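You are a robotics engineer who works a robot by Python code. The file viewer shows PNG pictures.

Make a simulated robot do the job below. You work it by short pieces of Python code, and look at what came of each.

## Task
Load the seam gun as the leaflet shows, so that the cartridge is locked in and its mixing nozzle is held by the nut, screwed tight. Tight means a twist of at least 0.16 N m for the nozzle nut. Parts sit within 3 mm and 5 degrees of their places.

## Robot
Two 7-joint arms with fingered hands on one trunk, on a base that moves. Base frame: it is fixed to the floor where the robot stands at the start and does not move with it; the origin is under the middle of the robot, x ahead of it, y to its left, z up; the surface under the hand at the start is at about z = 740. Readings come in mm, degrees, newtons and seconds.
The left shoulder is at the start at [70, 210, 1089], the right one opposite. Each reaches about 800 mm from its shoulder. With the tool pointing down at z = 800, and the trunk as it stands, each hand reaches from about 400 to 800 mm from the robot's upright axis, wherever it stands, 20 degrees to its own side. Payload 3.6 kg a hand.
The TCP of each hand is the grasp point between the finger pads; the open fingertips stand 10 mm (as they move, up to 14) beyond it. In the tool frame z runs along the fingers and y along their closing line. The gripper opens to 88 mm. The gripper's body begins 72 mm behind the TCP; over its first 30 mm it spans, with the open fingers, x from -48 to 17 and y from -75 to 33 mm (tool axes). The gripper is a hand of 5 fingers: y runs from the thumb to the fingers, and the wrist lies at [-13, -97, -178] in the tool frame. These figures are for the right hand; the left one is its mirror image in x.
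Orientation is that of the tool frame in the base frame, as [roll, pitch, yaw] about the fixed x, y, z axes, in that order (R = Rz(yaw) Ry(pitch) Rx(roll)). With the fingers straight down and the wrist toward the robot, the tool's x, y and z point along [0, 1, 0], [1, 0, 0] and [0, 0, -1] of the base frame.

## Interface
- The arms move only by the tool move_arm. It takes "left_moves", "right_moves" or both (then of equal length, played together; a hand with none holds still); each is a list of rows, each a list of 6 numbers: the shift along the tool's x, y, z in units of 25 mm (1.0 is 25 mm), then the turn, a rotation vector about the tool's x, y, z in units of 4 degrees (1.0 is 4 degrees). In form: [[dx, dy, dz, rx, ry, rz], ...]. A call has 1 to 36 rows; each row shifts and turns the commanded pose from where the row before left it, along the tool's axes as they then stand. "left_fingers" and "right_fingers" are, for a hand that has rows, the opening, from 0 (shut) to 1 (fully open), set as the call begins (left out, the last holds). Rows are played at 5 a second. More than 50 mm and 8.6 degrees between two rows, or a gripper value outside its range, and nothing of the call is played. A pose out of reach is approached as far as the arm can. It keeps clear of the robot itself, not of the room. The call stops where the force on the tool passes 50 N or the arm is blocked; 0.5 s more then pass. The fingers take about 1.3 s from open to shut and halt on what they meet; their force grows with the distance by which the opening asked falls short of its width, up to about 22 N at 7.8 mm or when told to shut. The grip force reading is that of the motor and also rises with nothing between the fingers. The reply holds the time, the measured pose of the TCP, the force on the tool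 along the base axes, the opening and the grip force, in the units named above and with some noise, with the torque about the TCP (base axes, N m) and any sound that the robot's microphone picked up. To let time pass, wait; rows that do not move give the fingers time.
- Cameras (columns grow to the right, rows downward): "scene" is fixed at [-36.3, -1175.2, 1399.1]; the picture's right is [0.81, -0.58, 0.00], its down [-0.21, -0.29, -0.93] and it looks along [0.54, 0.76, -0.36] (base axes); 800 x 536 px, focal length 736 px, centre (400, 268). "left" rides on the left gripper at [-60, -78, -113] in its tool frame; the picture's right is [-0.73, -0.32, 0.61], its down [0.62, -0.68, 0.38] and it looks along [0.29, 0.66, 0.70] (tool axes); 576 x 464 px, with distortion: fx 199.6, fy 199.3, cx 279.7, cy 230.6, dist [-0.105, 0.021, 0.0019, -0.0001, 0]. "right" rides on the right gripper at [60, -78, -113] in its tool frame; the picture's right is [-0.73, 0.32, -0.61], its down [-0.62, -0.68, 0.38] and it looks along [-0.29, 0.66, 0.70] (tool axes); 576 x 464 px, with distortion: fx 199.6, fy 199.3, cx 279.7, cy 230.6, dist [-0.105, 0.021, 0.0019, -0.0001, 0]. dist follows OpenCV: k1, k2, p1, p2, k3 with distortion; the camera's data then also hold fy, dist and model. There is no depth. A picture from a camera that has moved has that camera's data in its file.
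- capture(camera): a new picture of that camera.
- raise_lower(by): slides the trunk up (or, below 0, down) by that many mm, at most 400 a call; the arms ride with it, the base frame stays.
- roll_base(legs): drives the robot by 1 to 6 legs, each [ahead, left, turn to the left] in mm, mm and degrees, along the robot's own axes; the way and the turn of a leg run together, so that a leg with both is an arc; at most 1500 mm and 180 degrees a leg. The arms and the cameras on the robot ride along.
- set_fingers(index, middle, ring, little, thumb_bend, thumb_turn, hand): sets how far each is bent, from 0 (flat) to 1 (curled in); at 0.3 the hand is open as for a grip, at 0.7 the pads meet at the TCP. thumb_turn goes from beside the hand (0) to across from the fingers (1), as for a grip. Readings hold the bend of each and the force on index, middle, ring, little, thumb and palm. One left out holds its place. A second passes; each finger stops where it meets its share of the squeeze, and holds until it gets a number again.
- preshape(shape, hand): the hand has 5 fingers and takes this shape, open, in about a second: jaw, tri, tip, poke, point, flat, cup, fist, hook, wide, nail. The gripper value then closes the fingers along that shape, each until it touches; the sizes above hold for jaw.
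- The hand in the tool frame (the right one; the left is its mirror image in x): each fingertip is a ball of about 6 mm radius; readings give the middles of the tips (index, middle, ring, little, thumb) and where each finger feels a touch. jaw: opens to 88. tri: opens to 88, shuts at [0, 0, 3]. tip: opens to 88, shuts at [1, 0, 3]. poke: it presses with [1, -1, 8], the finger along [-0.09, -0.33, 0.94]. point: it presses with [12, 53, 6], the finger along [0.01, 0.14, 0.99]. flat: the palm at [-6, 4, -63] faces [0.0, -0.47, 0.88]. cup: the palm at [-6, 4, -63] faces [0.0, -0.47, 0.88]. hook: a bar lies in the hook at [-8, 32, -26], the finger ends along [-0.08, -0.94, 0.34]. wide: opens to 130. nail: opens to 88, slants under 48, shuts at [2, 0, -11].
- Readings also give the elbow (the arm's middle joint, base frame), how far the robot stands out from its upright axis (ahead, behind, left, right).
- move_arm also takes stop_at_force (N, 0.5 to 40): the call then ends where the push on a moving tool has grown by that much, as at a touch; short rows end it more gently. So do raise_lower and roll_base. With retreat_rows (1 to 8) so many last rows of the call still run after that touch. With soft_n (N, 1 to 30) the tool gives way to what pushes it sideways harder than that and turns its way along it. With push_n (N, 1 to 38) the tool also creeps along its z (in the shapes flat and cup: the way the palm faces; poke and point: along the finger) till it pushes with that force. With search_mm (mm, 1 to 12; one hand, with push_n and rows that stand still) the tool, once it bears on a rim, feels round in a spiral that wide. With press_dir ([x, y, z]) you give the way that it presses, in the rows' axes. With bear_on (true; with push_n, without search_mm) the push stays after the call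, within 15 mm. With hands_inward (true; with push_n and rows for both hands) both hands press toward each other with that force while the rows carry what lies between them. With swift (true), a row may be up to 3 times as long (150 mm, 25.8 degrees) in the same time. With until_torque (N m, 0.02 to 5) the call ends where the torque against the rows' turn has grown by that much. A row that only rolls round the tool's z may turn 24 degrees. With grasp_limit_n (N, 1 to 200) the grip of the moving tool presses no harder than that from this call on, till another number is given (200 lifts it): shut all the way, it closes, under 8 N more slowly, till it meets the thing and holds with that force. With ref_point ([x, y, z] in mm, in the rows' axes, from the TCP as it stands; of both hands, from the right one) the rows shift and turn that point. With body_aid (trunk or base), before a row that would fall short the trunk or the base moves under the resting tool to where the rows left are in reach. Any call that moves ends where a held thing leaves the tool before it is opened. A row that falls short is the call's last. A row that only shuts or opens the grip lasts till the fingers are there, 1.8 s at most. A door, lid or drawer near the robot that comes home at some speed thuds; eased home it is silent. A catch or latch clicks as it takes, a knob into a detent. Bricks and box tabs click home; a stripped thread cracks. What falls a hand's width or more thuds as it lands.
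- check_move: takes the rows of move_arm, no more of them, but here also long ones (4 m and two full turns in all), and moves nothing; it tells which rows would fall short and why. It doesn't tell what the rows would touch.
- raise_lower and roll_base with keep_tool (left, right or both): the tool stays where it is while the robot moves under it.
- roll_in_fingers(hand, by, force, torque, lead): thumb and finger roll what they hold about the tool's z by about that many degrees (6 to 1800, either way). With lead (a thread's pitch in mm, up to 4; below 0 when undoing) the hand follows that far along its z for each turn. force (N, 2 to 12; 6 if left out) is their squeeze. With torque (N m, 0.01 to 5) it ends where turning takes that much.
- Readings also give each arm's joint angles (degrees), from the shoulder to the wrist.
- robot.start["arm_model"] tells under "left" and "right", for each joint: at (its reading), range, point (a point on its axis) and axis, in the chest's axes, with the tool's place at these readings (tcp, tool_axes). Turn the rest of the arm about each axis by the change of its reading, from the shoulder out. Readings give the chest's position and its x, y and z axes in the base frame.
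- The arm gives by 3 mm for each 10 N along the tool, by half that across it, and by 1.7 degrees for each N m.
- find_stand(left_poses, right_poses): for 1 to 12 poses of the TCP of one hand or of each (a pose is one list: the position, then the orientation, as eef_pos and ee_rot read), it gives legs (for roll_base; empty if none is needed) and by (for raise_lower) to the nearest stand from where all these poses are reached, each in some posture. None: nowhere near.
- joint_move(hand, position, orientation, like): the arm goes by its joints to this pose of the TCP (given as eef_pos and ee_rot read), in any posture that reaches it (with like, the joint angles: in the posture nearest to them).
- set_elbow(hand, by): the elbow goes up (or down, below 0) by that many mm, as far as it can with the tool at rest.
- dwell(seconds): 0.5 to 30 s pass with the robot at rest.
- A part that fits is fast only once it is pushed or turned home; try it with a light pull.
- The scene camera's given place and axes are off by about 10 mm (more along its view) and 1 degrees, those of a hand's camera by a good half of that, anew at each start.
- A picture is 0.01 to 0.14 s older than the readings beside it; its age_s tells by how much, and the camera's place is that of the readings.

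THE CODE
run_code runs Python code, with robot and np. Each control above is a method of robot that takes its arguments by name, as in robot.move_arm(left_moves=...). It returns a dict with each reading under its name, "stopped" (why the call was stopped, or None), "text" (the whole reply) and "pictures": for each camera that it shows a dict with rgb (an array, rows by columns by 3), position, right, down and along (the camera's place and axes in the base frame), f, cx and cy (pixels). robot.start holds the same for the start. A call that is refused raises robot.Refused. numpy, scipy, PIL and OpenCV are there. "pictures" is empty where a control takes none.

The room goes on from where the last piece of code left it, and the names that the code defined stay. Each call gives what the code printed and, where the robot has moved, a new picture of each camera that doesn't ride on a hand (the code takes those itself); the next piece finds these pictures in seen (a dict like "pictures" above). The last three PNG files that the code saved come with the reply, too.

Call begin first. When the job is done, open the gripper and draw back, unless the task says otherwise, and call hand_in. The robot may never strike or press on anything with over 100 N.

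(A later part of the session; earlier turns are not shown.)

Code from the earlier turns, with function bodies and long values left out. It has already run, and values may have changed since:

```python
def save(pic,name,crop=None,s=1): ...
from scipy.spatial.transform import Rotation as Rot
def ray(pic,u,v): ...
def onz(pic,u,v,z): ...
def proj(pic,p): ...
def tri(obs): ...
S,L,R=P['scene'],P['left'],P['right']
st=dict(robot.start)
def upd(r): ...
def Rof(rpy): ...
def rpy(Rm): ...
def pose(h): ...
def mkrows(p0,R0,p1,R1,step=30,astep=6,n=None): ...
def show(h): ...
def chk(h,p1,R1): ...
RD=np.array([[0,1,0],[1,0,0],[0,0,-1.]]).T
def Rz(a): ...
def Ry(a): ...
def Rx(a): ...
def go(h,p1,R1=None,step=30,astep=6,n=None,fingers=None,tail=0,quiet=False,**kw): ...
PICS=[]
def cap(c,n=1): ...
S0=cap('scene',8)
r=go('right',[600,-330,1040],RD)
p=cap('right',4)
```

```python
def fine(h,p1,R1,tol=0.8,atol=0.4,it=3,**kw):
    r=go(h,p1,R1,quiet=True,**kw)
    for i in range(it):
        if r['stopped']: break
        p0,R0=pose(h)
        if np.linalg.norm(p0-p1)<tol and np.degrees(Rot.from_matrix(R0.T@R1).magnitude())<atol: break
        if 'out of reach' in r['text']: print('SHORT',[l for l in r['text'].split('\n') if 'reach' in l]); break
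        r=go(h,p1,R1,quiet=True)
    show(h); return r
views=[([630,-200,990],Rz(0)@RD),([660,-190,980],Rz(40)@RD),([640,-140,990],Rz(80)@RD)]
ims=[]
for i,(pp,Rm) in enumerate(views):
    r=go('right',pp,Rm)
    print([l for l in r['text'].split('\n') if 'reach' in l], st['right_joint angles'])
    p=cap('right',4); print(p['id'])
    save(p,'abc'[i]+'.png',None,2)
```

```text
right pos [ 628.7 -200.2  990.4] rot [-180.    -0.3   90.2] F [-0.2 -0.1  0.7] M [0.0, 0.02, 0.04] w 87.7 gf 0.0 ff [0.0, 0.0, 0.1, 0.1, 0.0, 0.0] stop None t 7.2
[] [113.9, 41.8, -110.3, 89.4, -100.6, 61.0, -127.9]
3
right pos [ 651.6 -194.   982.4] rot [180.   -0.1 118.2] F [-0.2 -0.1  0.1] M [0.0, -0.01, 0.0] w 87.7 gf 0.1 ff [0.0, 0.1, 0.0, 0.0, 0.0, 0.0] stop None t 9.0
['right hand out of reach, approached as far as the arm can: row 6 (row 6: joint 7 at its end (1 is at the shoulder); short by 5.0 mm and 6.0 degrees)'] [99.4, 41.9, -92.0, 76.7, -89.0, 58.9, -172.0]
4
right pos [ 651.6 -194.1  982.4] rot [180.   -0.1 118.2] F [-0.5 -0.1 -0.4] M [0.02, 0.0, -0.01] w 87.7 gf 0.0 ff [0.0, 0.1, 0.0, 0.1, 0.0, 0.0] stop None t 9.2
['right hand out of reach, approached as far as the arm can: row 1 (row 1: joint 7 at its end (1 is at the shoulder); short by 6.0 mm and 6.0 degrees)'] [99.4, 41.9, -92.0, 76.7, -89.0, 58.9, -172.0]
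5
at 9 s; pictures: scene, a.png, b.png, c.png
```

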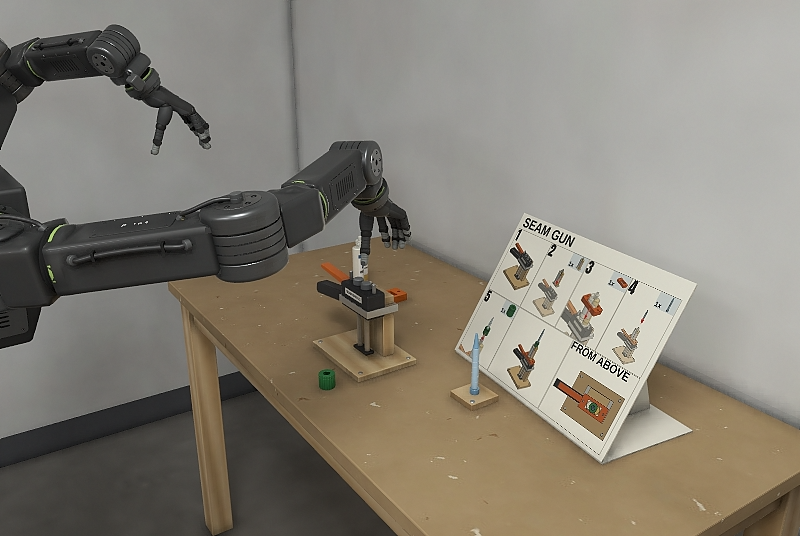

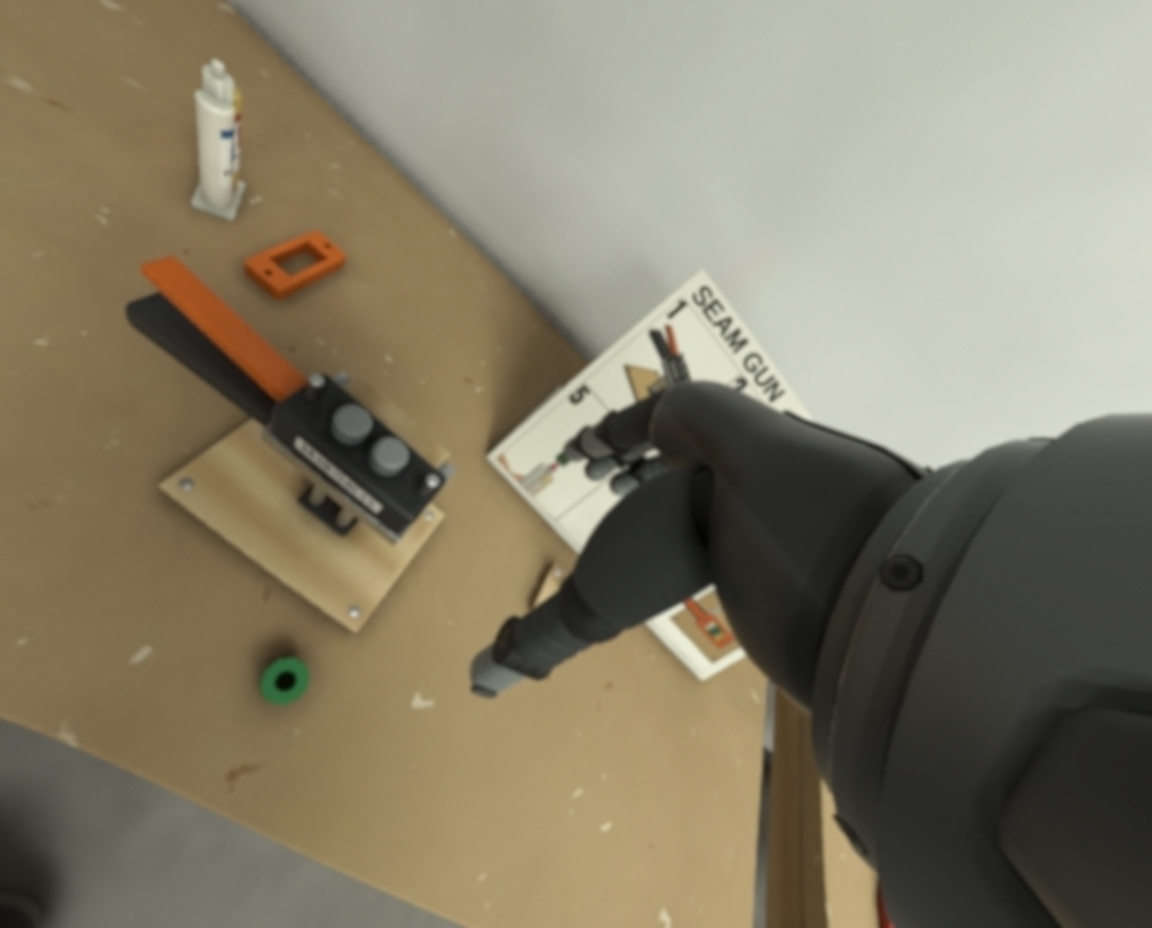

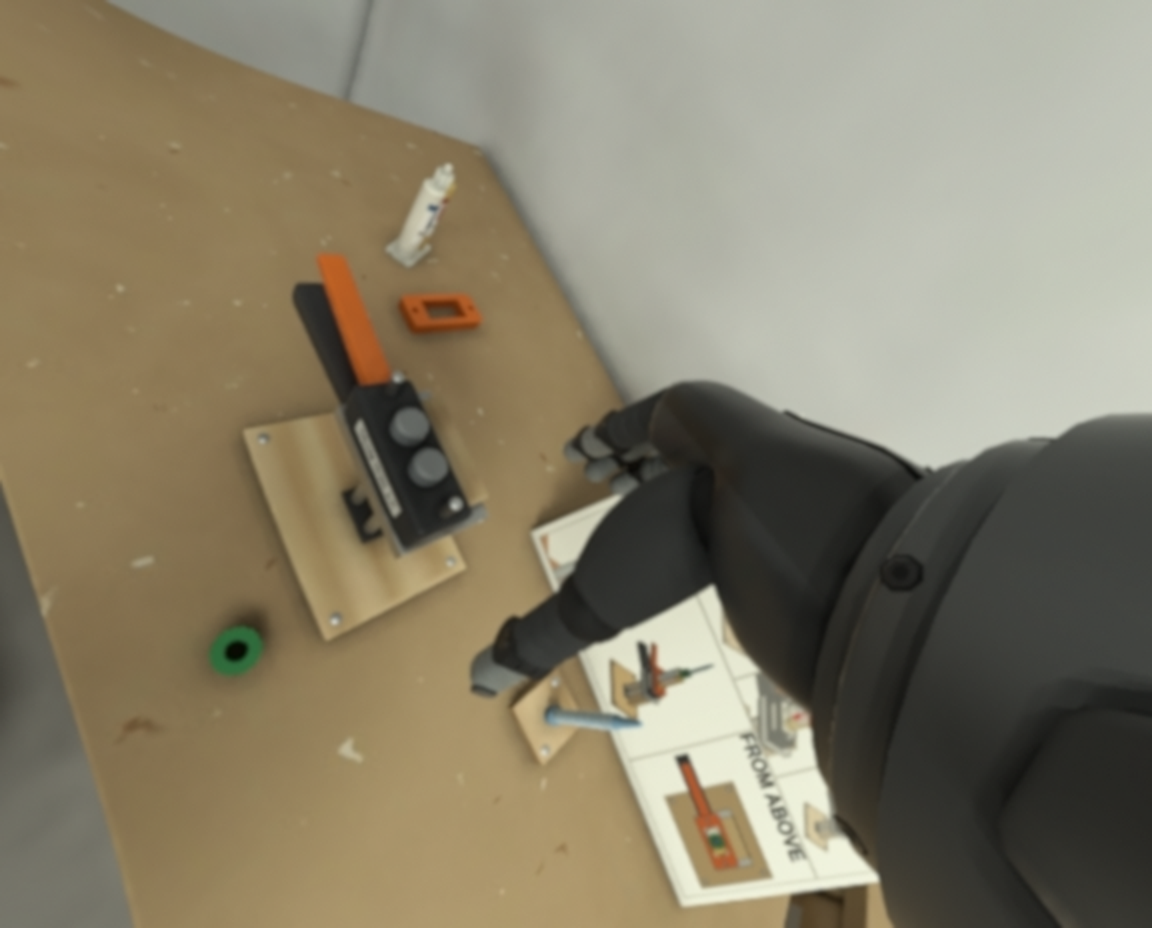

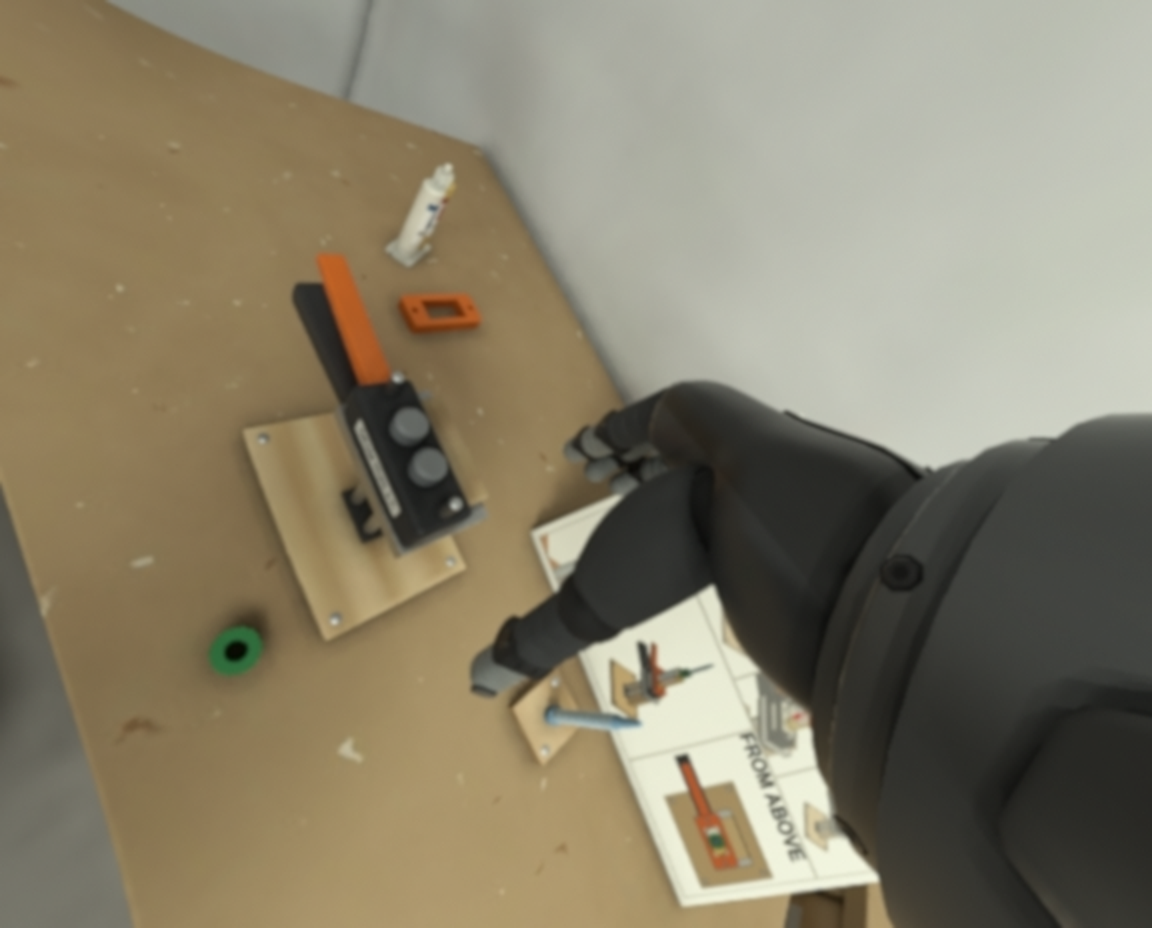

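```python
from scipy.optimize import least_squares
AM=robot.start['arm_model']
def rod(a,t):
    K=np.array([[0,-a[2],a[1]],[a[2],0,-a[0]],[-a[1],a[0],0]]);return np.eye(3)+np.sin(t)*K+(1-np.cos(t))*K@K
def fk(h,q,full=False):
    m=AM[h];Rm=np.eye(3);t=np.zeros(3);pts=[];axs=[]
    for i in range(7):
        a=np.array(m['axis'][i]);a=a/np.linalg.norm(a);p=np.array(m['point'][i])
        pts.append(Rm@p+t);axs.append(Rm@a)
        Ri=rod(a,np.radians(q[i]-m['at'][i]))
        t=t+Rm@(p-Ri@p);Rm=Rm@Ri
    P_=Rm@np.array(m['tcp'])+t;R_=Rm@np.array(m['tool_axes']).T
    return (P_,R_,np.array(pts),np.array(axs)) if full else (P_,R_)
def chest(s=None):
    s=s or st
    return np.array(s['chest position']),np.array(s['chest axes']).T
for p in PICS[1:]:
    s=p['st'];c,C=chest(s);P_,R_=fk('right',s['right_joint angles'])
    print(c+C@P_-s['right_eef_pos'],np.degrees(Rot.from_matrix((C@R_).T@Rof(s['right_ee_rot'])).as_rotvec()))
def ik(h,p,Rm,q0,c=None,C=None,margin=3,w=0.01):
    if c is None: c,C=chest()
    if C is None: C=np.eye(3)
    pl=C.T@(np.array(p)-c);Rl=C.T@Rm
    rg=np.array(AM[h]['range']);lo=rg[:,0]+margin;hi=rg[:,1]-margin
    q0=np.clip(q0,lo+1e-3,hi-1e-3)
    def f(q):
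        P_,R_=fk(h,q)
        return np.r_[P_-pl,3*np.degrees(Rot.from_matrix(R_@Rl.T).as_rotvec()),w*(q-q0)]
    def J(q):
        P_,R_,pts,axs=fk(h,q,True)
        return np.r_[np.cross(axs,P_-pts).T*np.pi/180,3*axs.T,w*np.eye(7)]
    s=least_squares(f,q0,J,bounds=(lo,hi),max_nfev=60)
    return s.x,np.linalg.norm(s.fun[:6])
def iks(h,p,Rm,c=None,C=None,n=20):
    rg=np.array(AM[h]['range']);out=[];rs=np.random.RandomState(0)
    for i in range(n):
        q,e=ik(h,p,Rm,rs.uniform(rg[:,0],rg[:,1])*0.8,c,C)
        if e<1: out.append(q)
    return out
for q in iks('right',[650,-120,1000],RD): print(q)
print()
for q in iks('right',[650,-120,1000],Rz(60)@RD): print(q)
```

```text
[-1.   1.1  2.9] [0.1 0.1 0. ]
[-2.2 -0.2  1. ] [ 0.1 -0.  -0. ]
[-1.9  2.2  0.2] [-0.   0.1 -0.1]
[-3.  -1.   1.8] [ 0.1  0.1 -0.1]
[-2.9 -0.9  1.8] [ 0.1  0.1 -0.1]
[ 94.6  29.2 -80.9  79.6  63.4 -78.   51. ]
[ 108.6   28.7 -103.2   79.6 -103.1   65.9 -124.4]
[ 94.6  29.2 -80.9  79.6  63.4 -78.   51. ]
[  94.6   29.2  -80.9   79.6 -116.6   78.  -129. ]
[ 94.6  29.2 -80.9  79.6  63.4 -78.   51. ]
[  94.6   29.2  -80.9   79.6 -116.6   78.  -129. ]
[ 94.6  29.2 -80.9  79.6  63.4 -78.   51. ]
[ 94.6  29.2 -80.9  79.6  63.4 -78.   51. ]
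[ 94.6  29.2 -80.9  79.6  63.4 -78.   51. ]
[ 94.6  29.2 -80.9  79.6  63.4 -78.   51. ]

[ 89.   26.9 -68.3  59.  -84.   75.1 150.5]
[ 106.4   27.8 -105.2   59.   -53.1   59.9  144.1]
[120.3 -20.  138.6  59.   83.9  75.   89.3]
[ 86.2  25.8 -62.1  59.1  91.  -78.  -29.3]
[ 86.2  25.8 -62.1  59.1  91.  -78.  -29.3]
[ 86.2  25.8 -62.1  59.1  91.  -78.  -29.3]
[ 86.2  25.8 -62.1  59.1  91.  -78.  -29.3]
[ 96.4  28.5 -84.1  59.  -71.3  68.2 148.9]
[120.3 -20.  138.6  59.  -96.1 -75.1 -90.7]
[120.3 -20.  138.6  59.1  83.8  75.   89.2]
[120.3 -20.  138.6  59.1  83.8  75.   89.2]
[ 86.2  25.8 -62.1  59.1  91.  -78.  -29.3]
[ 86.2  25.8 -62.1  59.1  91.  -78.  -29.3]
[ 91.8  27.8 -74.5  59.  -79.1  72.3 150.1]
at 9 s; pictures: none, as the robot has not moved
```

```python
def sh(r): 
    l=[l for l in r['text'].split('\n') if 'reach' in l or 'sound' in l or 'heard' in l]
    if l: print(l)
views=[([660,-150,985],Rz(-45)@RD),([620,-110,985],Ry(-25)@RD),([580,-20,1000],Rz(-25)@Ry(-15)@RD)]
for i,(pp,Rm) in enumerate(views):
    r=go('right',pp,Rm)
    sh(r); print(st['right_joint angles'])
    p=cap('right',4); print(p['id'])
    save(p,'abc'[i]+'.png',None,2)
```

```text
right pos [ 659.2 -150.7  985.1] rot [-179.9    0.1   45.1] F [ 0.7  0.6 -0.9] M [0.02, 0.03, -0.01] w 87.7 gf 0.0 ff [0.0, 0.0, 0.0, 0.1, 0.0, 0.0] stop None t 13.2
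[117.3, 14.4, -125.2, 68.2, -92.3, 77.3, -85.1]
6
right pos [ 620.2 -109.7  987.2] rot [154.8   0.1  90.1] F [ 0.1 -0.8  0.3] M [0.0, 0.0, 0.03] w 87.7 gf 0.1 ff [0.0, 0.1, 0.1, 0.0, 0.0, 0.0] stop None t 15.5
[121.5, 32.0, -126.1, 109.1, -140.5, 57.1, -78.0]
7
right pos [579.6 -19.4 999.5] rot [165.3  -0.2  64.6] F [-0.3  0.2  1.1] M [0.02, 0.02, 0.02] w 87.7 gf 0.1 ff [0.2, 0.0, 0.0, 0.0, 0.0, 0.0] stop None t 17.0
[126.7, 5.4, -123.6, 94.7, -105.0, 76.8, -66.2]
8
at 17 s; pictures: scene, a.png, b.png, c.png
```

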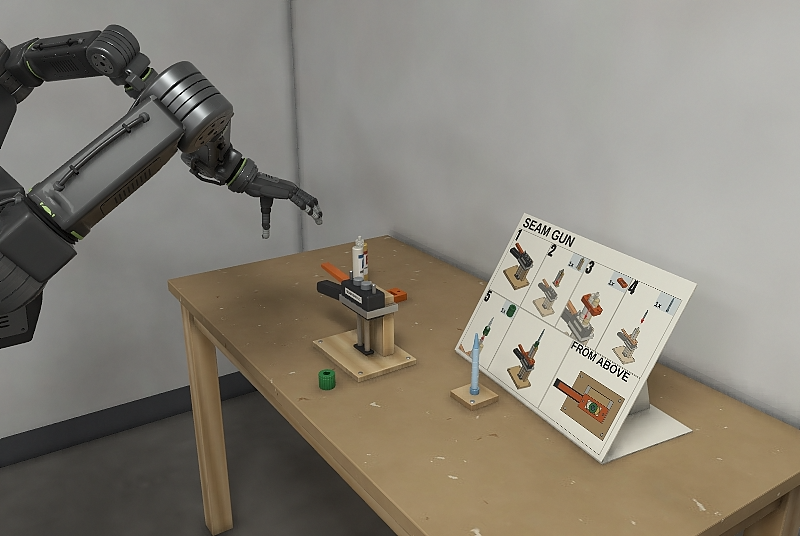

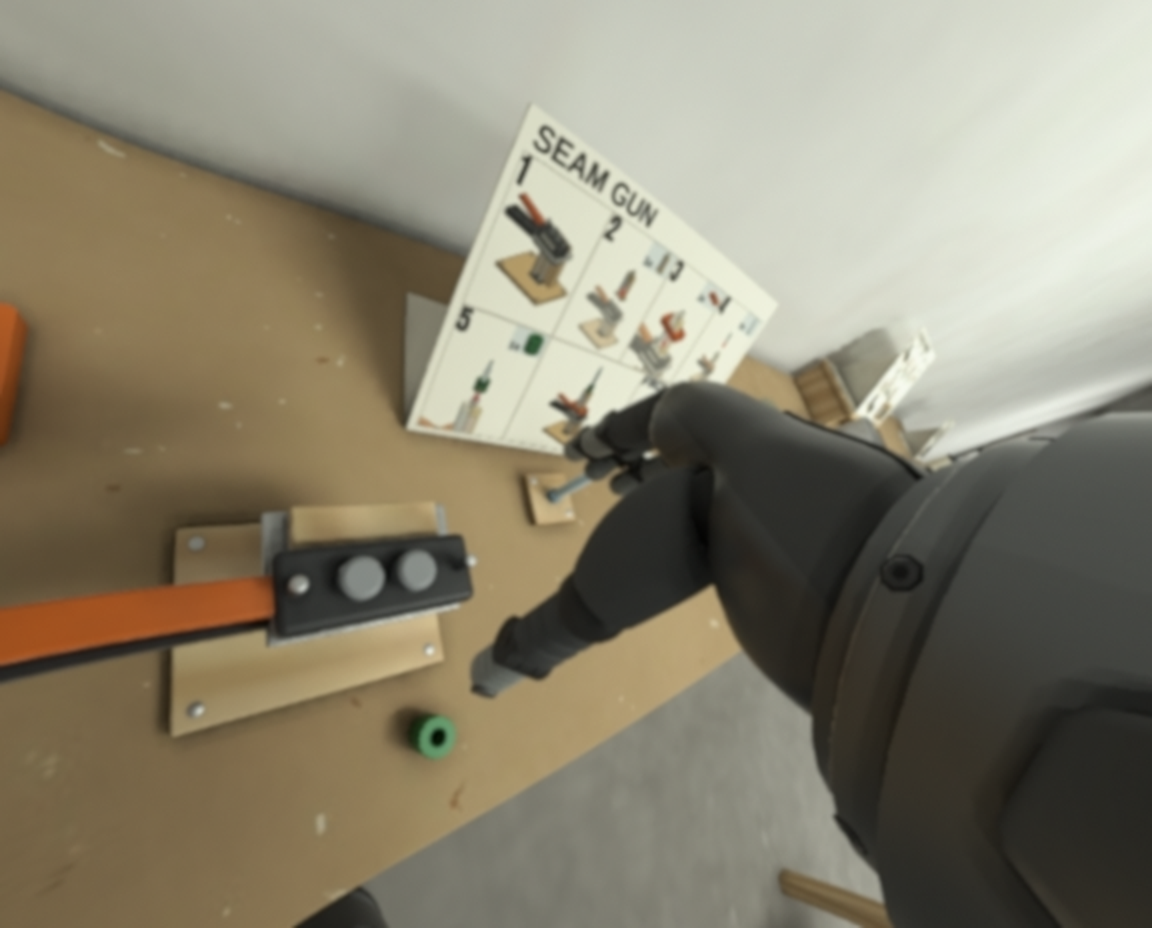

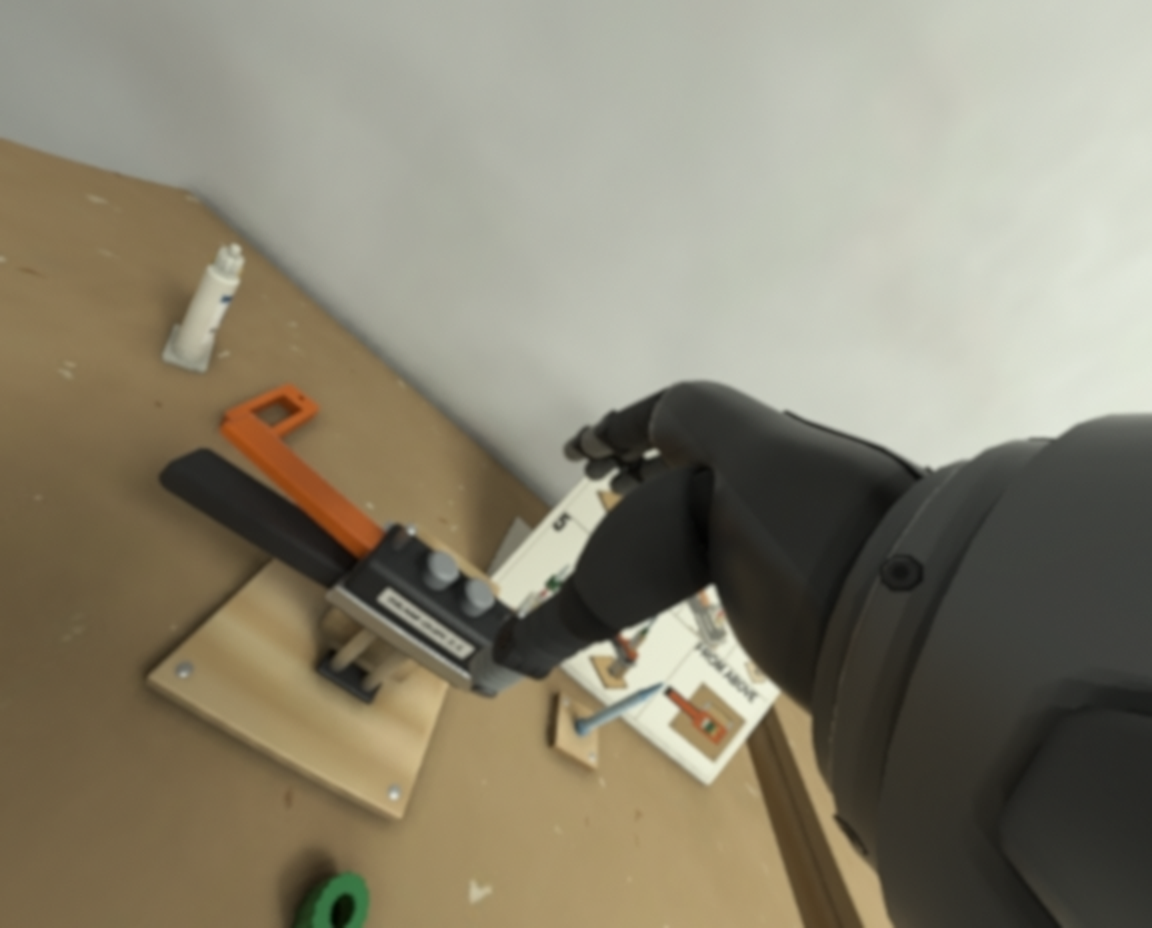

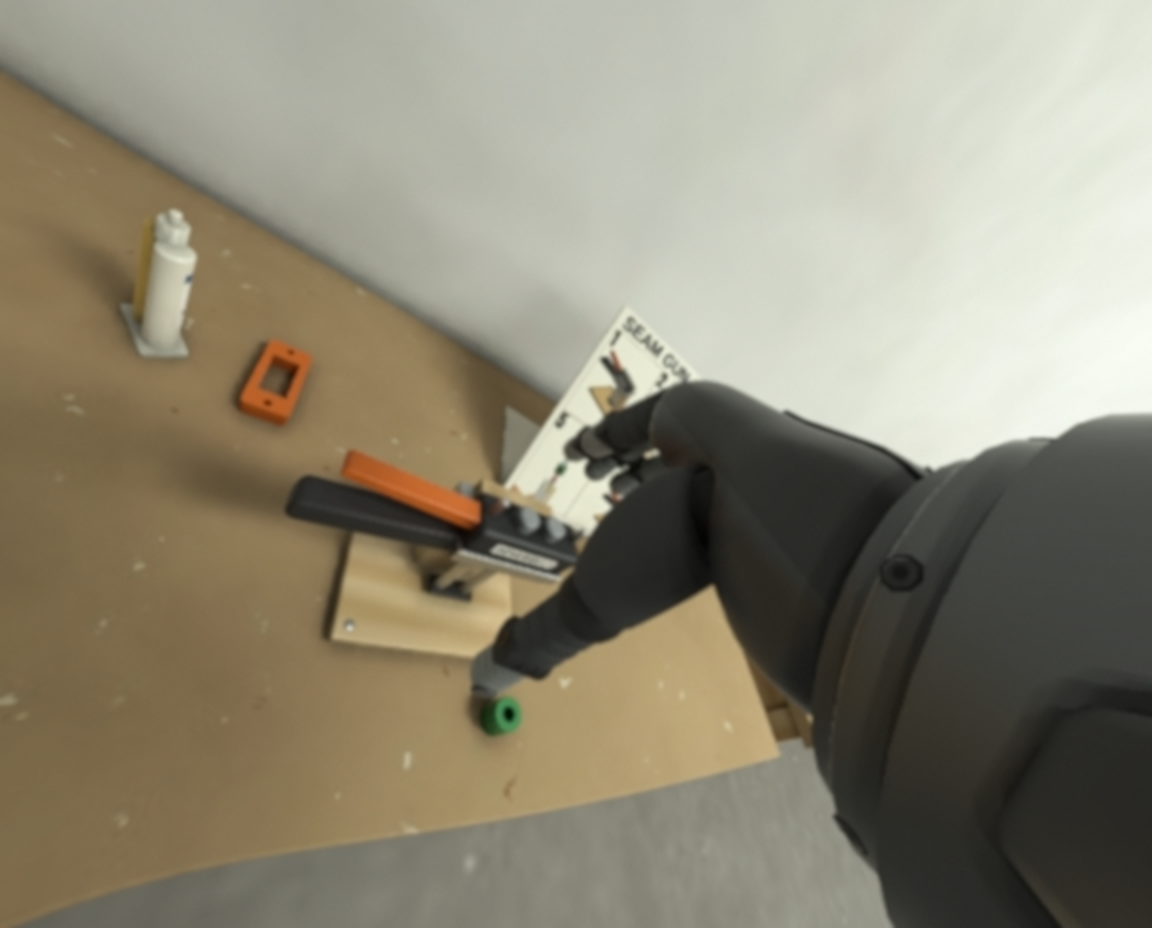

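```python
for nm,q in [('right',R),('left',L)]:
    q['cam']=nm;q['st']=dict(robot.start);PICS.append(q);q['id']=len(PICS)-1
iR,iL=R['id'],L['id']
OBS={}
def add(i,s,**kw):
    for k,v in kw.items(): OBS[(i,k)]=(v[0]/s,v[1]/s)
add(iR,2,A=(247,396),B=(360,492),C=(416,435),nut=(313,524),pl1=(365,340),pl2=(388,363),TL=(623,252),BL=(463,400),tip=(270,108))
add(2,2,A=(86,382),B=(242,505),C=(328,431),nut=(162,550),pinL=(175,267),pinR=(276,354),pl1=(208,301),pl2=(241,331),TL=(586,202),BL=(397,388),h1=(187,211),h2=(249,194),n1=(469,545),n2=(458,498))
add(3,2,A=(186,484),B=(354,612),C=(429,517),nut=(286,680),pinL=(316,381),pinR=(433,482),pl1=(351,422),pl2=(390,455),TL=(703,269),BL=(486,458),h1=(268,272),h2=(327,245),tip=(217,65))
add(4,2,A=(264,438),B=(336,620),C=(450,563),nut=(236,651),pinL=(398,378),pinR=(455,505),pl1=(409,425),pl2=(429,467),BL=(531,530),h1=(416,310),h2=(465,309),tip=(448,168),n1=(545,751),n2=(555,683),ntip=(640,723))
add(6,2,A=(197,709),B=(429,650),D=(196,543),nut=(437,737),pinL=(298,584),pinR=(472,561),pl1=(361,578),pl2=(418,569),TL=(533,102),BL=(407,430),TR=(779,303))
add(7,2,A=(185,669),B=(394,794),pinL=(411,532),pl1=(443,567),pl2=(480,595),nut=(343,908),h2=(301,398),tip=(235,249),ntip=(664,686))
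add(8,2,A=(349,625),nut=(508,714),h1=(268,403),h2=(291,353),tip=(175,215),TL=(625,305))
add(1,2,n1=(273,613),n2=(228,549),BL=(28,427),BR=(529,580),TR=(714,352))
add(0,1,A=(320.2,341.5),B=(360.5,372.8),C=(408.2,358.2),nut=(326.7,373),pinL=(351,271.7),pinR=(374,284.7),pl1=(358.5,278.8),pl2=(366.2,283),tip=(359.7,236.3),h2=(398.7,291.5),TL=(524.5,212.8),TR=(697.3,283.5),BL=(454.5,350),BR=(600.7,462),ntip=(476.5,333.5),n1=(472.3,401.5))
add(iL,2,A=(812,407),B=(930,321),nut=(975,349),pl1=(822,255),pl2=(846,237),TL=(701,50),n2=(936,190),n1=(1000,172),ntip=(987,80))
CAL={c:np.zeros(6) for c in ['scene','left','right']}
def cal(p,x=None):
    x=CAL[p['cam']] if x is None else x
    M=np.array([p['right'],p['down'],p['along']]).T
    U,_,Vt=np.linalg.svd(M);M=U@Vt
    q=dict(p);q['position']=np.array(p['position'])+M@x[:3]
    M=M@Rot.from_rotvec(np.radians(x[3:6])).as_matrix()
    q['right'],q['down'],q['along']=M.T
    return q
PT={}
def ba(verbose=True,thr=1.2,extra=None):
    from collections import Counter
    cnt=Counter(k for i,k in OBS);names=[k for k in cnt if cnt[k]>1]
    X0=[tri([(cal(PICS[i]),*OBS[(i,kk)]) for (i,kk) in OBS if kk==k])[0] for k in names]
    cams=['scene','left','right'];ids=sorted(set(i for i,k in OBS))
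    idx={k:j for j,k in enumerate(names)}
    per={i:([idx[k] for (ii,k) in OBS if ii==i and k in idx],np.array([OBS[(ii,k)] for (ii,k) in OBS if ii==i and k in idx]),[k for (ii,k) in OBS if ii==i and k in idx]) for i in ids}
    ids=[i for i in ids if len(per[i][0])]
    def f(x,det=False):
        X=x[18:].reshape(-1,3);out=[];D={}
        for i in ids:
            p=PICS[i];j=cams.index(p['cam']);e=proj(cal(p,x[6*j:6*j+6]),X[per[i][0]])-per[i][1]
            out.append(e.ravel()/0.5);D[i]=e
        if det: return D
        out+= [x[:18]/np.array([10,10,20,1,1,1]+[5,5,8,.7,.7,.7]*2)]
        if extra: out.append(extra({k:X[idx[k]] for k in names}))
        return np.concatenate(out)
    s=least_squares(f,np.r_[np.concatenate([CAL[c] for c in cams]),np.ravel(X0)],loss='soft_l1',f_scale=2)
    for j,c in enumerate(cams): CAL[c]=s.x[6*j:6*j+6]
    for k in names: PT[k]=s.x[18:].reshape(-1,3)[idx[k]]
    D=f(s.x,True)
    if verbose:
        for c in cams: print(c,np.round(CAL[c],2).tolist())
        for i in ids: print(i,'rms %.2f'%np.sqrt((D[i]**2).mean()),'mean',np.round(D[i].mean(0),2).tolist(),[(k,e.round(1).tolist()) for k,e in zip(per[i][2],D[i]) if np.abs(e).max()>thr])
        for k in names:
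            if not k.startswith('s_'): print(k,PT[k],cnt[k])
ba()
```

```text
scene [6.65, 3.57, -13.9, 0.45, 0.98, 0.18]
left [6.59, 4.24, 13.69, 0.1, 0.42, 0.27]
right [4.48, 0.43, -5.7, 0.64, -0.32, -0.28]
0 rms 0.25 mean [0.01, 0.0] []
1 rms 0.28 mean [0.11, 0.19] []
2 rms 0.37 mean [-0.17, -0.15] []
3 rms 1.01 mean [1.29, 0.19] [('A', [1.8, 0.1]), ('B', [1.3, 0.1]), ('nut', [1.4, -0.0]), ('pinL', [1.6, 0.7]), ('pinR', [1.4, 0.1]), ('pl1', [2.0, 0.0]), ('pl2', [1.8, 0.1]), ('h1', [1.3, 0.3])]
4 rms 0.71 mean [-0.31, -0.1] [('pinL', [-1.4, 0.2]), ('BL', [-0.3, 1.2]), ('h2', [2.1, -0.6])]
6 rms 0.59 mean [-0.57, 0.06] [('A', [-2.0, 0.1])]
7 rms 0.45 mean [0.01, -0.21] []
8 rms 0.31 mean [0.03, 0.14] []
9 rms 0.30 mean [0.03, -0.07] []
10 rms 0.31 mean [0.01, -0.02] []
A [624.9 -27.1 750.4] 9
B [ 616.1 -183.6  750.1] 8
C [ 722.1 -188.8  750.1] 5
nut [ 553.5 -170.1  764.9] 9
pl1 [ 667.9 -104.1  898.6] 8
pl2 [ 666.6 -131.8  898.4] 8
TL [ 973.6 -229.3 1005.6] 7
BL [ 825.5 -204.4  744.2] 7
tip [867.4 194.7 867.2] 6
pinL [670.2 -76.9 904.1] 6
pinR [ 665.3 -159.4  905.7] 5
h1 [820.6  84.8 756.3] 4
h2 [901.   84.9 755.7] 6
n1 [ 714.  -381.5  751.1] 5
n2 [ 756.4 -341.8  751.7] 4
ntip [ 735.6 -361.4  865. ] 4
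TR [ 908.7 -642.6 1005.8] 3
BR [ 760.6 -618.7  744.4] 2
at 17 s; pictures: none, as the robot has not moved
```

```python
def bestik(h,p,Rm,base,zc,seeds):
    c=np.array([base[0],base[1],zc]);C=Rz(base[2]);out=[]
    for s in seeds:
        q,e=ik(h,p,Rm,np.array(s,float),c,C,margin=6)
        if e<1.5: out.append(q.round().astype(int).tolist())
    return out
seedsR=[[90,30,-70,70,80,-70,0],[100,30,-100,70,-90,60,-130]]
for base in [(200,100,30),(220,200,45),(200,100,60),(220,200,60),(200,100,75),(240,100,90),(200,0,75)]:
    for zc in [1000,1090]:
        print(base,zc,bestik('right',[867,195,830],Rz(128)@RD,base,zc,seedsR),bestik('right',[867,195,930],Rz(128)@RD,base,zc,seedsR))
print(robot.find_stand(right_poses=[[867,195,830]+list(rpy(Rz(128)@RD)),[867,195,930]+list(rpy(Rz(128)@RD))])['text'])
print(robot.find_stand(left_poses=[[867,195,830]+list(rpy(Rz(38)@RD)),[667,-118,1000]+list(rpy(Rz(-93)@RD))])['text'])
```

```text
(200, 100, 30) 1000 [] []
(200, 100, 30) 1090 [] []
(220, 200, 45) 1000 [] []
(220, 200, 45) 1090 [[101, 73, -123, 68, 140, -75, -102]] []
(200, 100, 60) 1000 [[-25, 111, -3, 69, 158, -75, -101], [-38, 134, -30, 69, -158, -75, -128]] []
(200, 100, 60) 1090 [[92, 83, -109, 66, 136, -75, -96], [-51, 128, -20, 66, -158, -68, -132]] []
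(220, 200, 60) 1000 [] []
(220, 200, 60) 1090 [[54, 99, -77, 76, 140, -75, -105], [-37, 125, -40, 76, -158, -69, -144]] []
(200, 100, 75) 1000 [] []
(200, 100, 75) 1090 [[76, 105, -99, 70, 140, -75, -102], [-23, 117, -55, 70, -158, -69, -138]] []
(240, 100, 90) 1000 [[55, 135, -93, 83, 158, -75, -110], [11, 132, -97, 83, -158, -75, -142]] []
(240, 100, 90) 1090 [[83, 131, -106, 80, 137, -75, -103], [16, 120, -102, 80, -158, -67, -146]] []
(200, 0, 75) 1000 [[10, 105, -32, 68, 151, -75, -94], [-28, 128, -42, 68, -158, -73, -123]] []
(200, 0, 75) 1090 [[76, 93, -94, 65, 137, -72, -94], [-41, 120, -31, 65, -158, -66, -128]] [[6, 107, -31, 68, 154, -75, -95], [-27, 128, -42, 68, -158, -74, -122]]
legs: [[450.0, 150.0, 0.0]]
by: 0.0
legs: [[300.0, -150.0, 0.0]]
by: 0.0
at 17 s; pictures: scene
```

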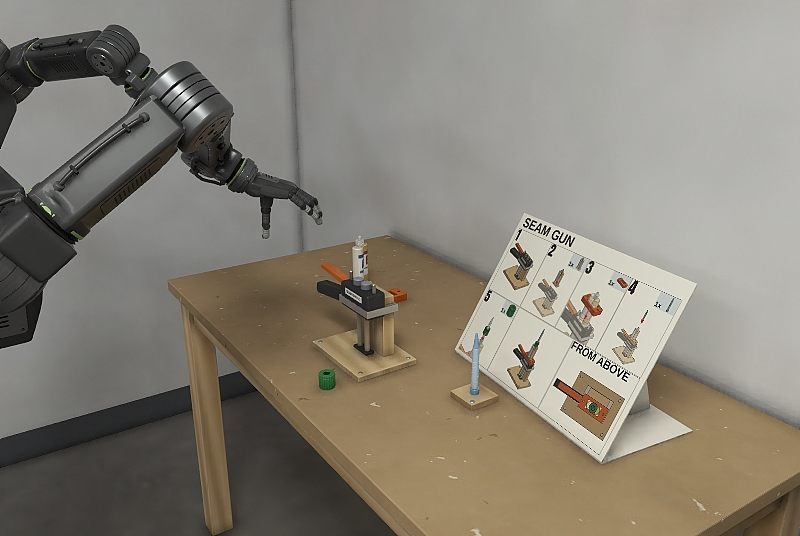

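```python
def pathik(h,poses,base,zc,q0,margin=3):
    c=np.array([base[0],base[1],zc]);C=Rz(base[2]);q=np.array(q0,float);out=[]
    for p,Rm in poses:
        q,e=ik(h,p,Rm,q,c,C,margin=margin);out.append((q.round().astype(int).tolist(),round(e,1)))
    return out
poses=[([760,180,1000],Rz(20)@RD),([867,195,930],Rz(38)@RD),([867,195,830],Rz(38)@RD),([867,195,930],Rz(38)@RD),([800,150,1040],Rz(0)@RD),([730,50,1050],Rz(-45)@RD),([667,-118,1040],Rz(-93)@RD),([667,-118,980],Rz(-93)@RD)]
for base,zc in [((190,0,0),1090),((190,0,0),1200),((190,-80,0),1150)]:
    print(base,zc)
    for o in pathik('left',poses,base,zc,st['left_joint angles']): print('  ',o)
r=go('right',[480,-330,1070],RD);sh(r)
```

```text
(190, 0, 0) 1090
   ([124, 38, -119, 103, 77, -72, 85], np.float64(0.0))
   ([108, 22, -121, 67, 77, -70, 88], np.float64(0.0))
   ([98, 20, -124, 65, 71, -63, 95], np.float64(0.0))
   ([108, 22, -120, 67, 77, -70, 88], np.float64(0.0))
   ([120, 35, -110, 89, 84, -66, 56], np.float64(0.0))
   ([114, 35, -97, 96, 99, -59, 18], np.float64(0.0))
   ([102, 10, -83, 78, 115, -67, -25], np.float64(0.0))
   ([96, 11, -87, 82, 111, -61, -25], np.float64(0.0))
(190, 0, 0) 1200
   ([111, 38, -121, 105, 62, -67, 95], np.float64(0.0))
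   ([95, 21, -120, 64, 67, -64, 94], np.float64(0.0))
   ([83, 15, -122, 52, 63, -56, 97], np.float64(0.0))
   ([95, 21, -120, 64, 67, -64, 94], np.float64(0.0))
   ([110, 37, -115, 95, 70, -57, 67], np.float64(0.0))
   ([106, 37, -106, 102, 87, -47, 24], np.float64(0.0))
   ([92, 12, -90, 83, 107, -57, -26], np.float64(0.0))
   ([86, 12, -93, 82, 104, -52, -28], np.float64(0.0))
(190, -80, 0) 1150
   ([119, 50, -123, 105, 67, -66, 81], np.float64(0.0))
   ([102, 31, -122, 68, 71, -63, 85], np.float64(0.0))
   ([91, 27, -124, 61, 65, -54, 91], np.float64(0.0))
   ([102, 31, -121, 68, 70, -63, 85], np.float64(0.0))
   ([115, 47, -114, 94, 79, -58, 52], np.float64(0.0))
   ([110, 48, -103, 102, 98, -53, 9], np.float64(0.0))
   ([98, 25, -89, 92, 115, -61, -30], np.float64(0.0))
   ([93, 25, -93, 93, 111, -56, -31], np.float64(0.0))
right pos [ 480.  -329.3 1069.3] rot [179.9   0.3  90.4] F [ 0.3 -0.1 -0.4] M [-0.02, 0.03, -0.03] w 87.7 gf 0.0 ff [0.1, 0.0, 0.1, 0.0, 0.1, 0.1] stop None t 20.3
at 20 s; pictures: scene
```

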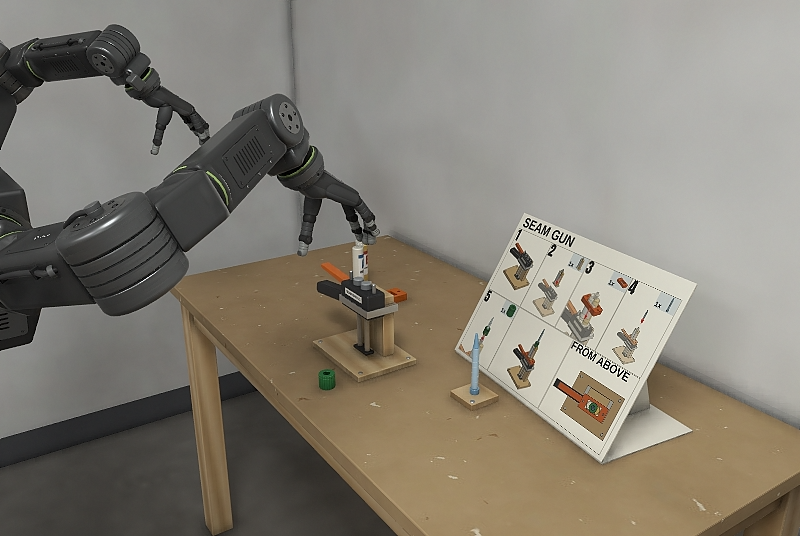

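```python
r=upd(robot.raise_lower(by=50)); print(r['stopped'])
r=upd(robot.roll_base(legs=[[180,-30,0]])); print(r['text'])
p=cap('left',4);print(p['id']);save(p,'a.png',None,2)
p=cap('right',4);print(p['id']);save(p,'b.png',None,2)
```

```text
None
time_s: 23.7
left_eef_pos: [630.1, 135.1, 1181.7]
left_ee_rot: [-180.0, 0.1, 90.1]
left_wrist_force: [-0.2, -1.0, 0.1]
left_moment: [0.0, -0.03, -0.01]
left_width: 87.7
left_gripper_force: 0.1
left_shape: jaw
left_bend: [0.3, 0.3, 0.3, 0.3, 0.3, 0.97]
left_finger forces: [0.0, 0.0, 0.1, 0.0, 0.0, 0.1]
left_fingertips: [[-5.2, 49.6, 1.7], [8.8, 49.9, 3.8], [24.0, 50.0, -0.2], [35.8, 48.4, -15.9], [0.3, -49.8, 1.0]]
left_joint angles: [142.5, 49.9, -107.1, 117.2, 96.5, -80.9, 65.3]
left_elbow: [385.7, 397.1, 1307.6]
right_eef_pos: [658.8, -357.9, 1118.7]
right_ee_rot: [179.8, 0.3, 90.5]
right_wrist_force: [0.3, 0.2, 0.3]
right_moment: [0.03, 0.0, 0.02]
right_width: 87.7
right_gripper_force: 0.0
right_shape: jaw
right_bend: [0.3, 0.3, 0.3, 0.3, 0.3, 0.97]
right_finger forces: [0.1, 0.0, 0.0, 0.0, 0.0, 0.0]
right_fingertips: [[4.8, 48.3, 2.5], [-9.4, 50.1, 2.5], [-23.5, 49.5, 0.3], [-36.0, 47.7, -15.2], [-0.2, -49.4, 0.8]]
right_joint angles: [147.4, 73.2, -124.9, 114.6, -91.3, 73.4, -140.7]
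right_elbow: [324.6, -530.3, 1224.8]
trunk travel left (down, up): [-674.0, 266.0]
robot x, y, heading: [176.3, -30.8, 0.1]
stands out: [543.0, 267.0, 495.0, 569.0]
chest position: [179.4, -31.8, 1139.5]
chest axes: [[1.0, 0.0022, -0.0015], [-0.0022, 1.0, 0.0005], [0.0015, -0.0005, 1.0]]
11
12
at 24 s; pictures: scene, a.png, b.png
```

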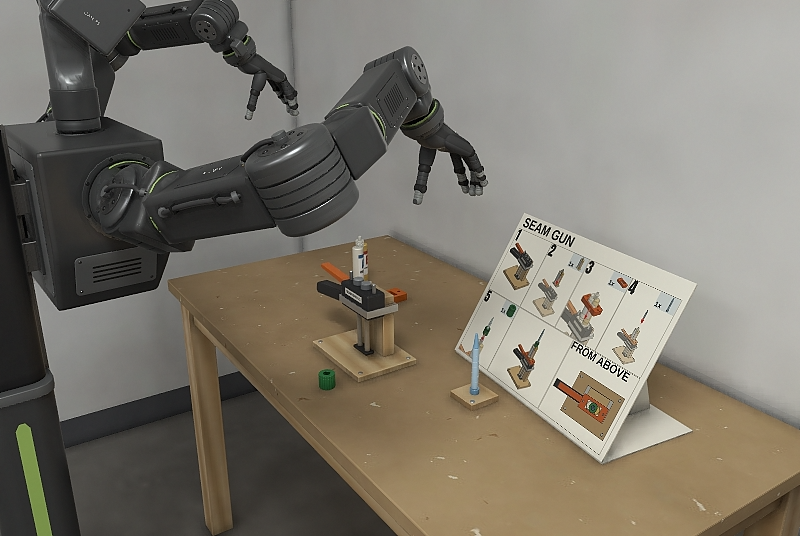

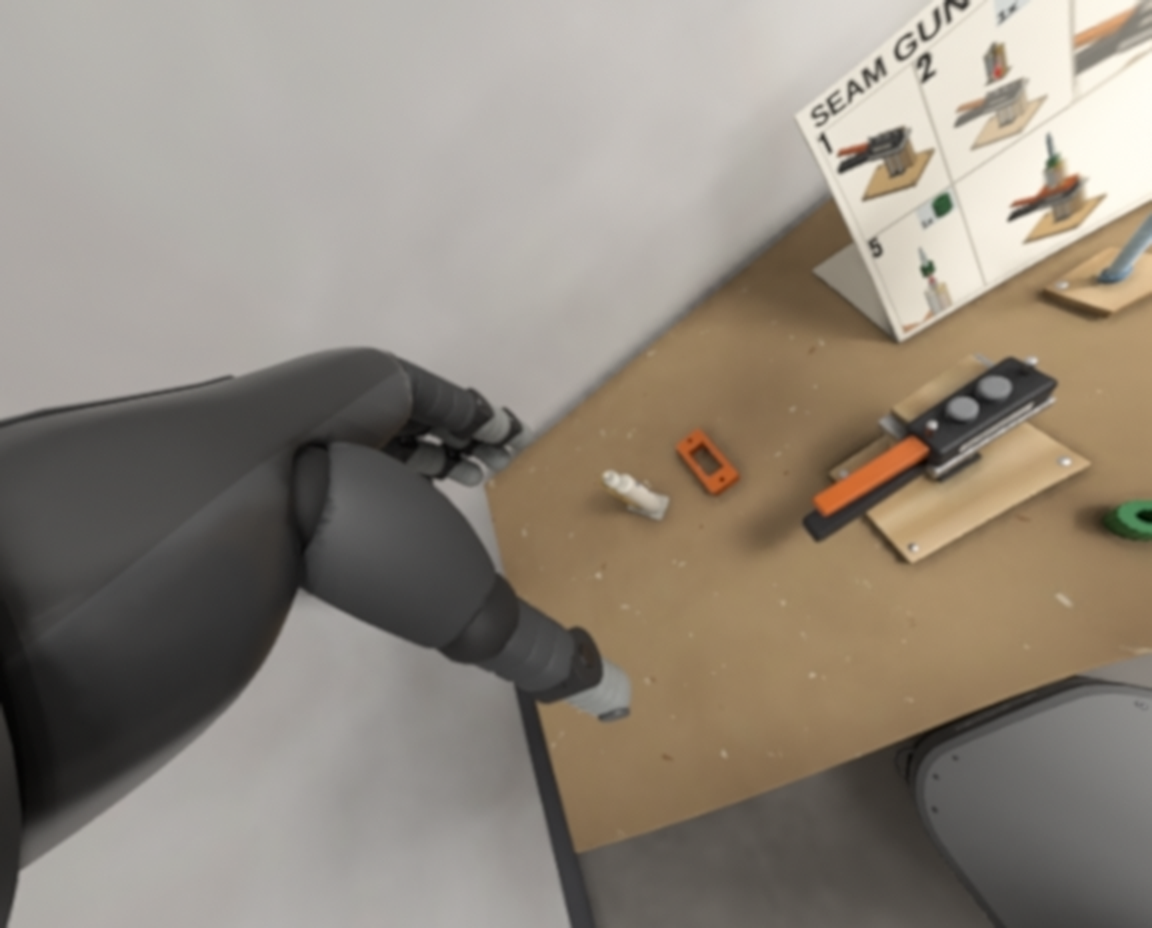

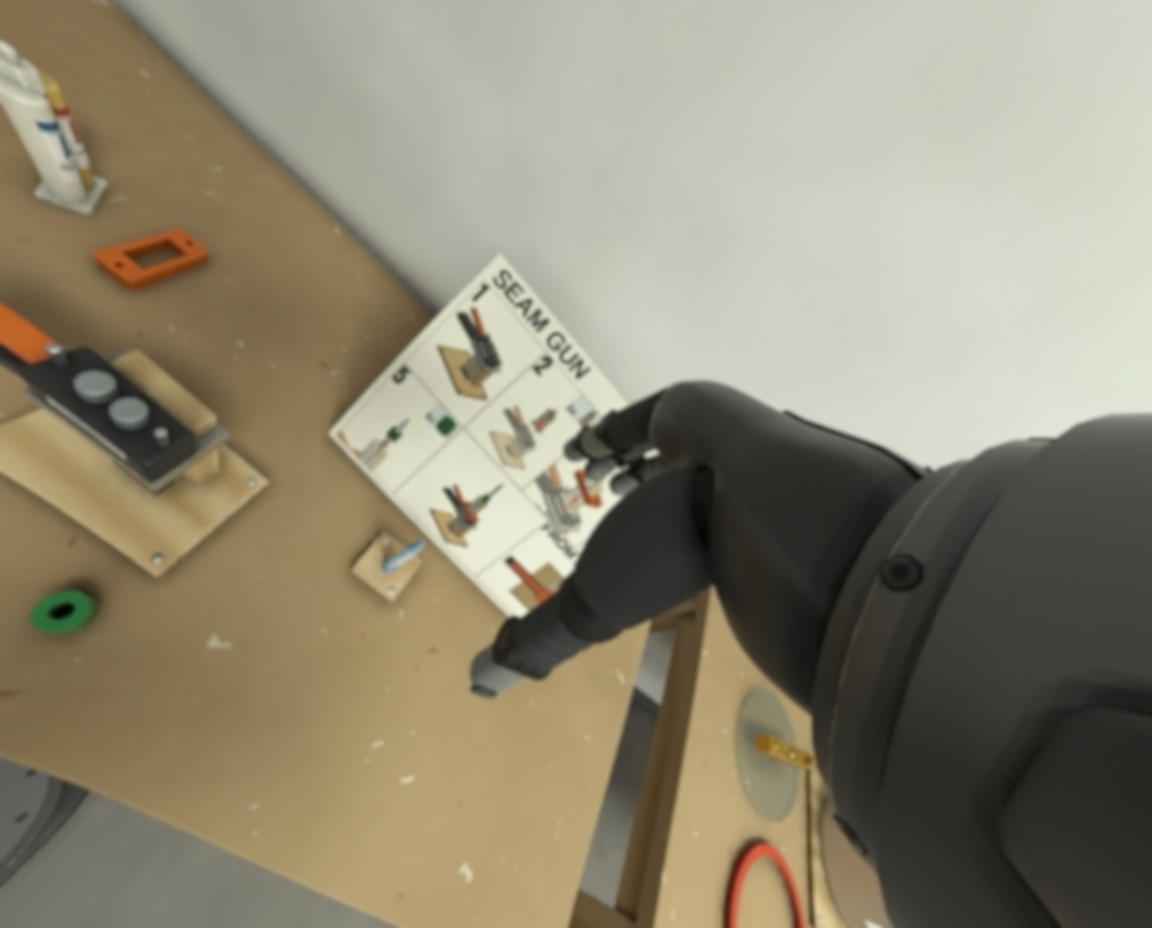

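```python
views=[([660,-40,1020],Rz(-45)@RD),([670,-90,985],Rz(-93)@RD),([700,20,1010],Rz(-10)@RD)]
for i,(pp,Rm) in enumerate(views):
    r=go('left',pp,Rm,tail=2)
    sh(r); print(st['left_joint angles'])
    p=cap('left',4); print(p['id'])
    save(p,'abc'[i]+'.png',None,2)
```

```text
left pos [ 659.9  -41.5 1022.8] rot [-179.9    0.1   44.8] F [-0.6 -0.4 -0.3] M [-0.01, 0.0, 0.03] w 87.7 gf 0.1 ff [0.1, 0.0, 0.0, 0.0, 0.1, 0.1] stop None t 27.1
[119.3, 29.0, -112.0, 112.2, 86.2, -44.6, 43.5]
13
left pos [671.7 -86.6 982.6] rot [-179.9   -0.2   -2.9] F [ 0.4 -0.2  0.6] M [0.01, 0.01, -0.01] w 87.7 gf 0.0 ff [0.0, 0.0, 0.0, 0.0, 0.0, 0.1] stop None t 29.2
[97.4, 21.4, -95.9, 88.5, 116.0, -54.3, -33.2]
14
left pos [ 697.1   19.7 1011.9] rot [179.9   0.   80.3] F [ 0.2 -0.7  0.2] M [0.0, 0.0, -0.02] w 87.7 gf 0.1 ff [0.0, 0.0, 0.1, 0.0, 0.0, 0.1] stop None t 32.5
[123.2, 28.7, -118.9, 112.9, 73.9, -57.5, 80.9]
15
at 33 s; pictures: scene, a.png, b.png, c.png
```

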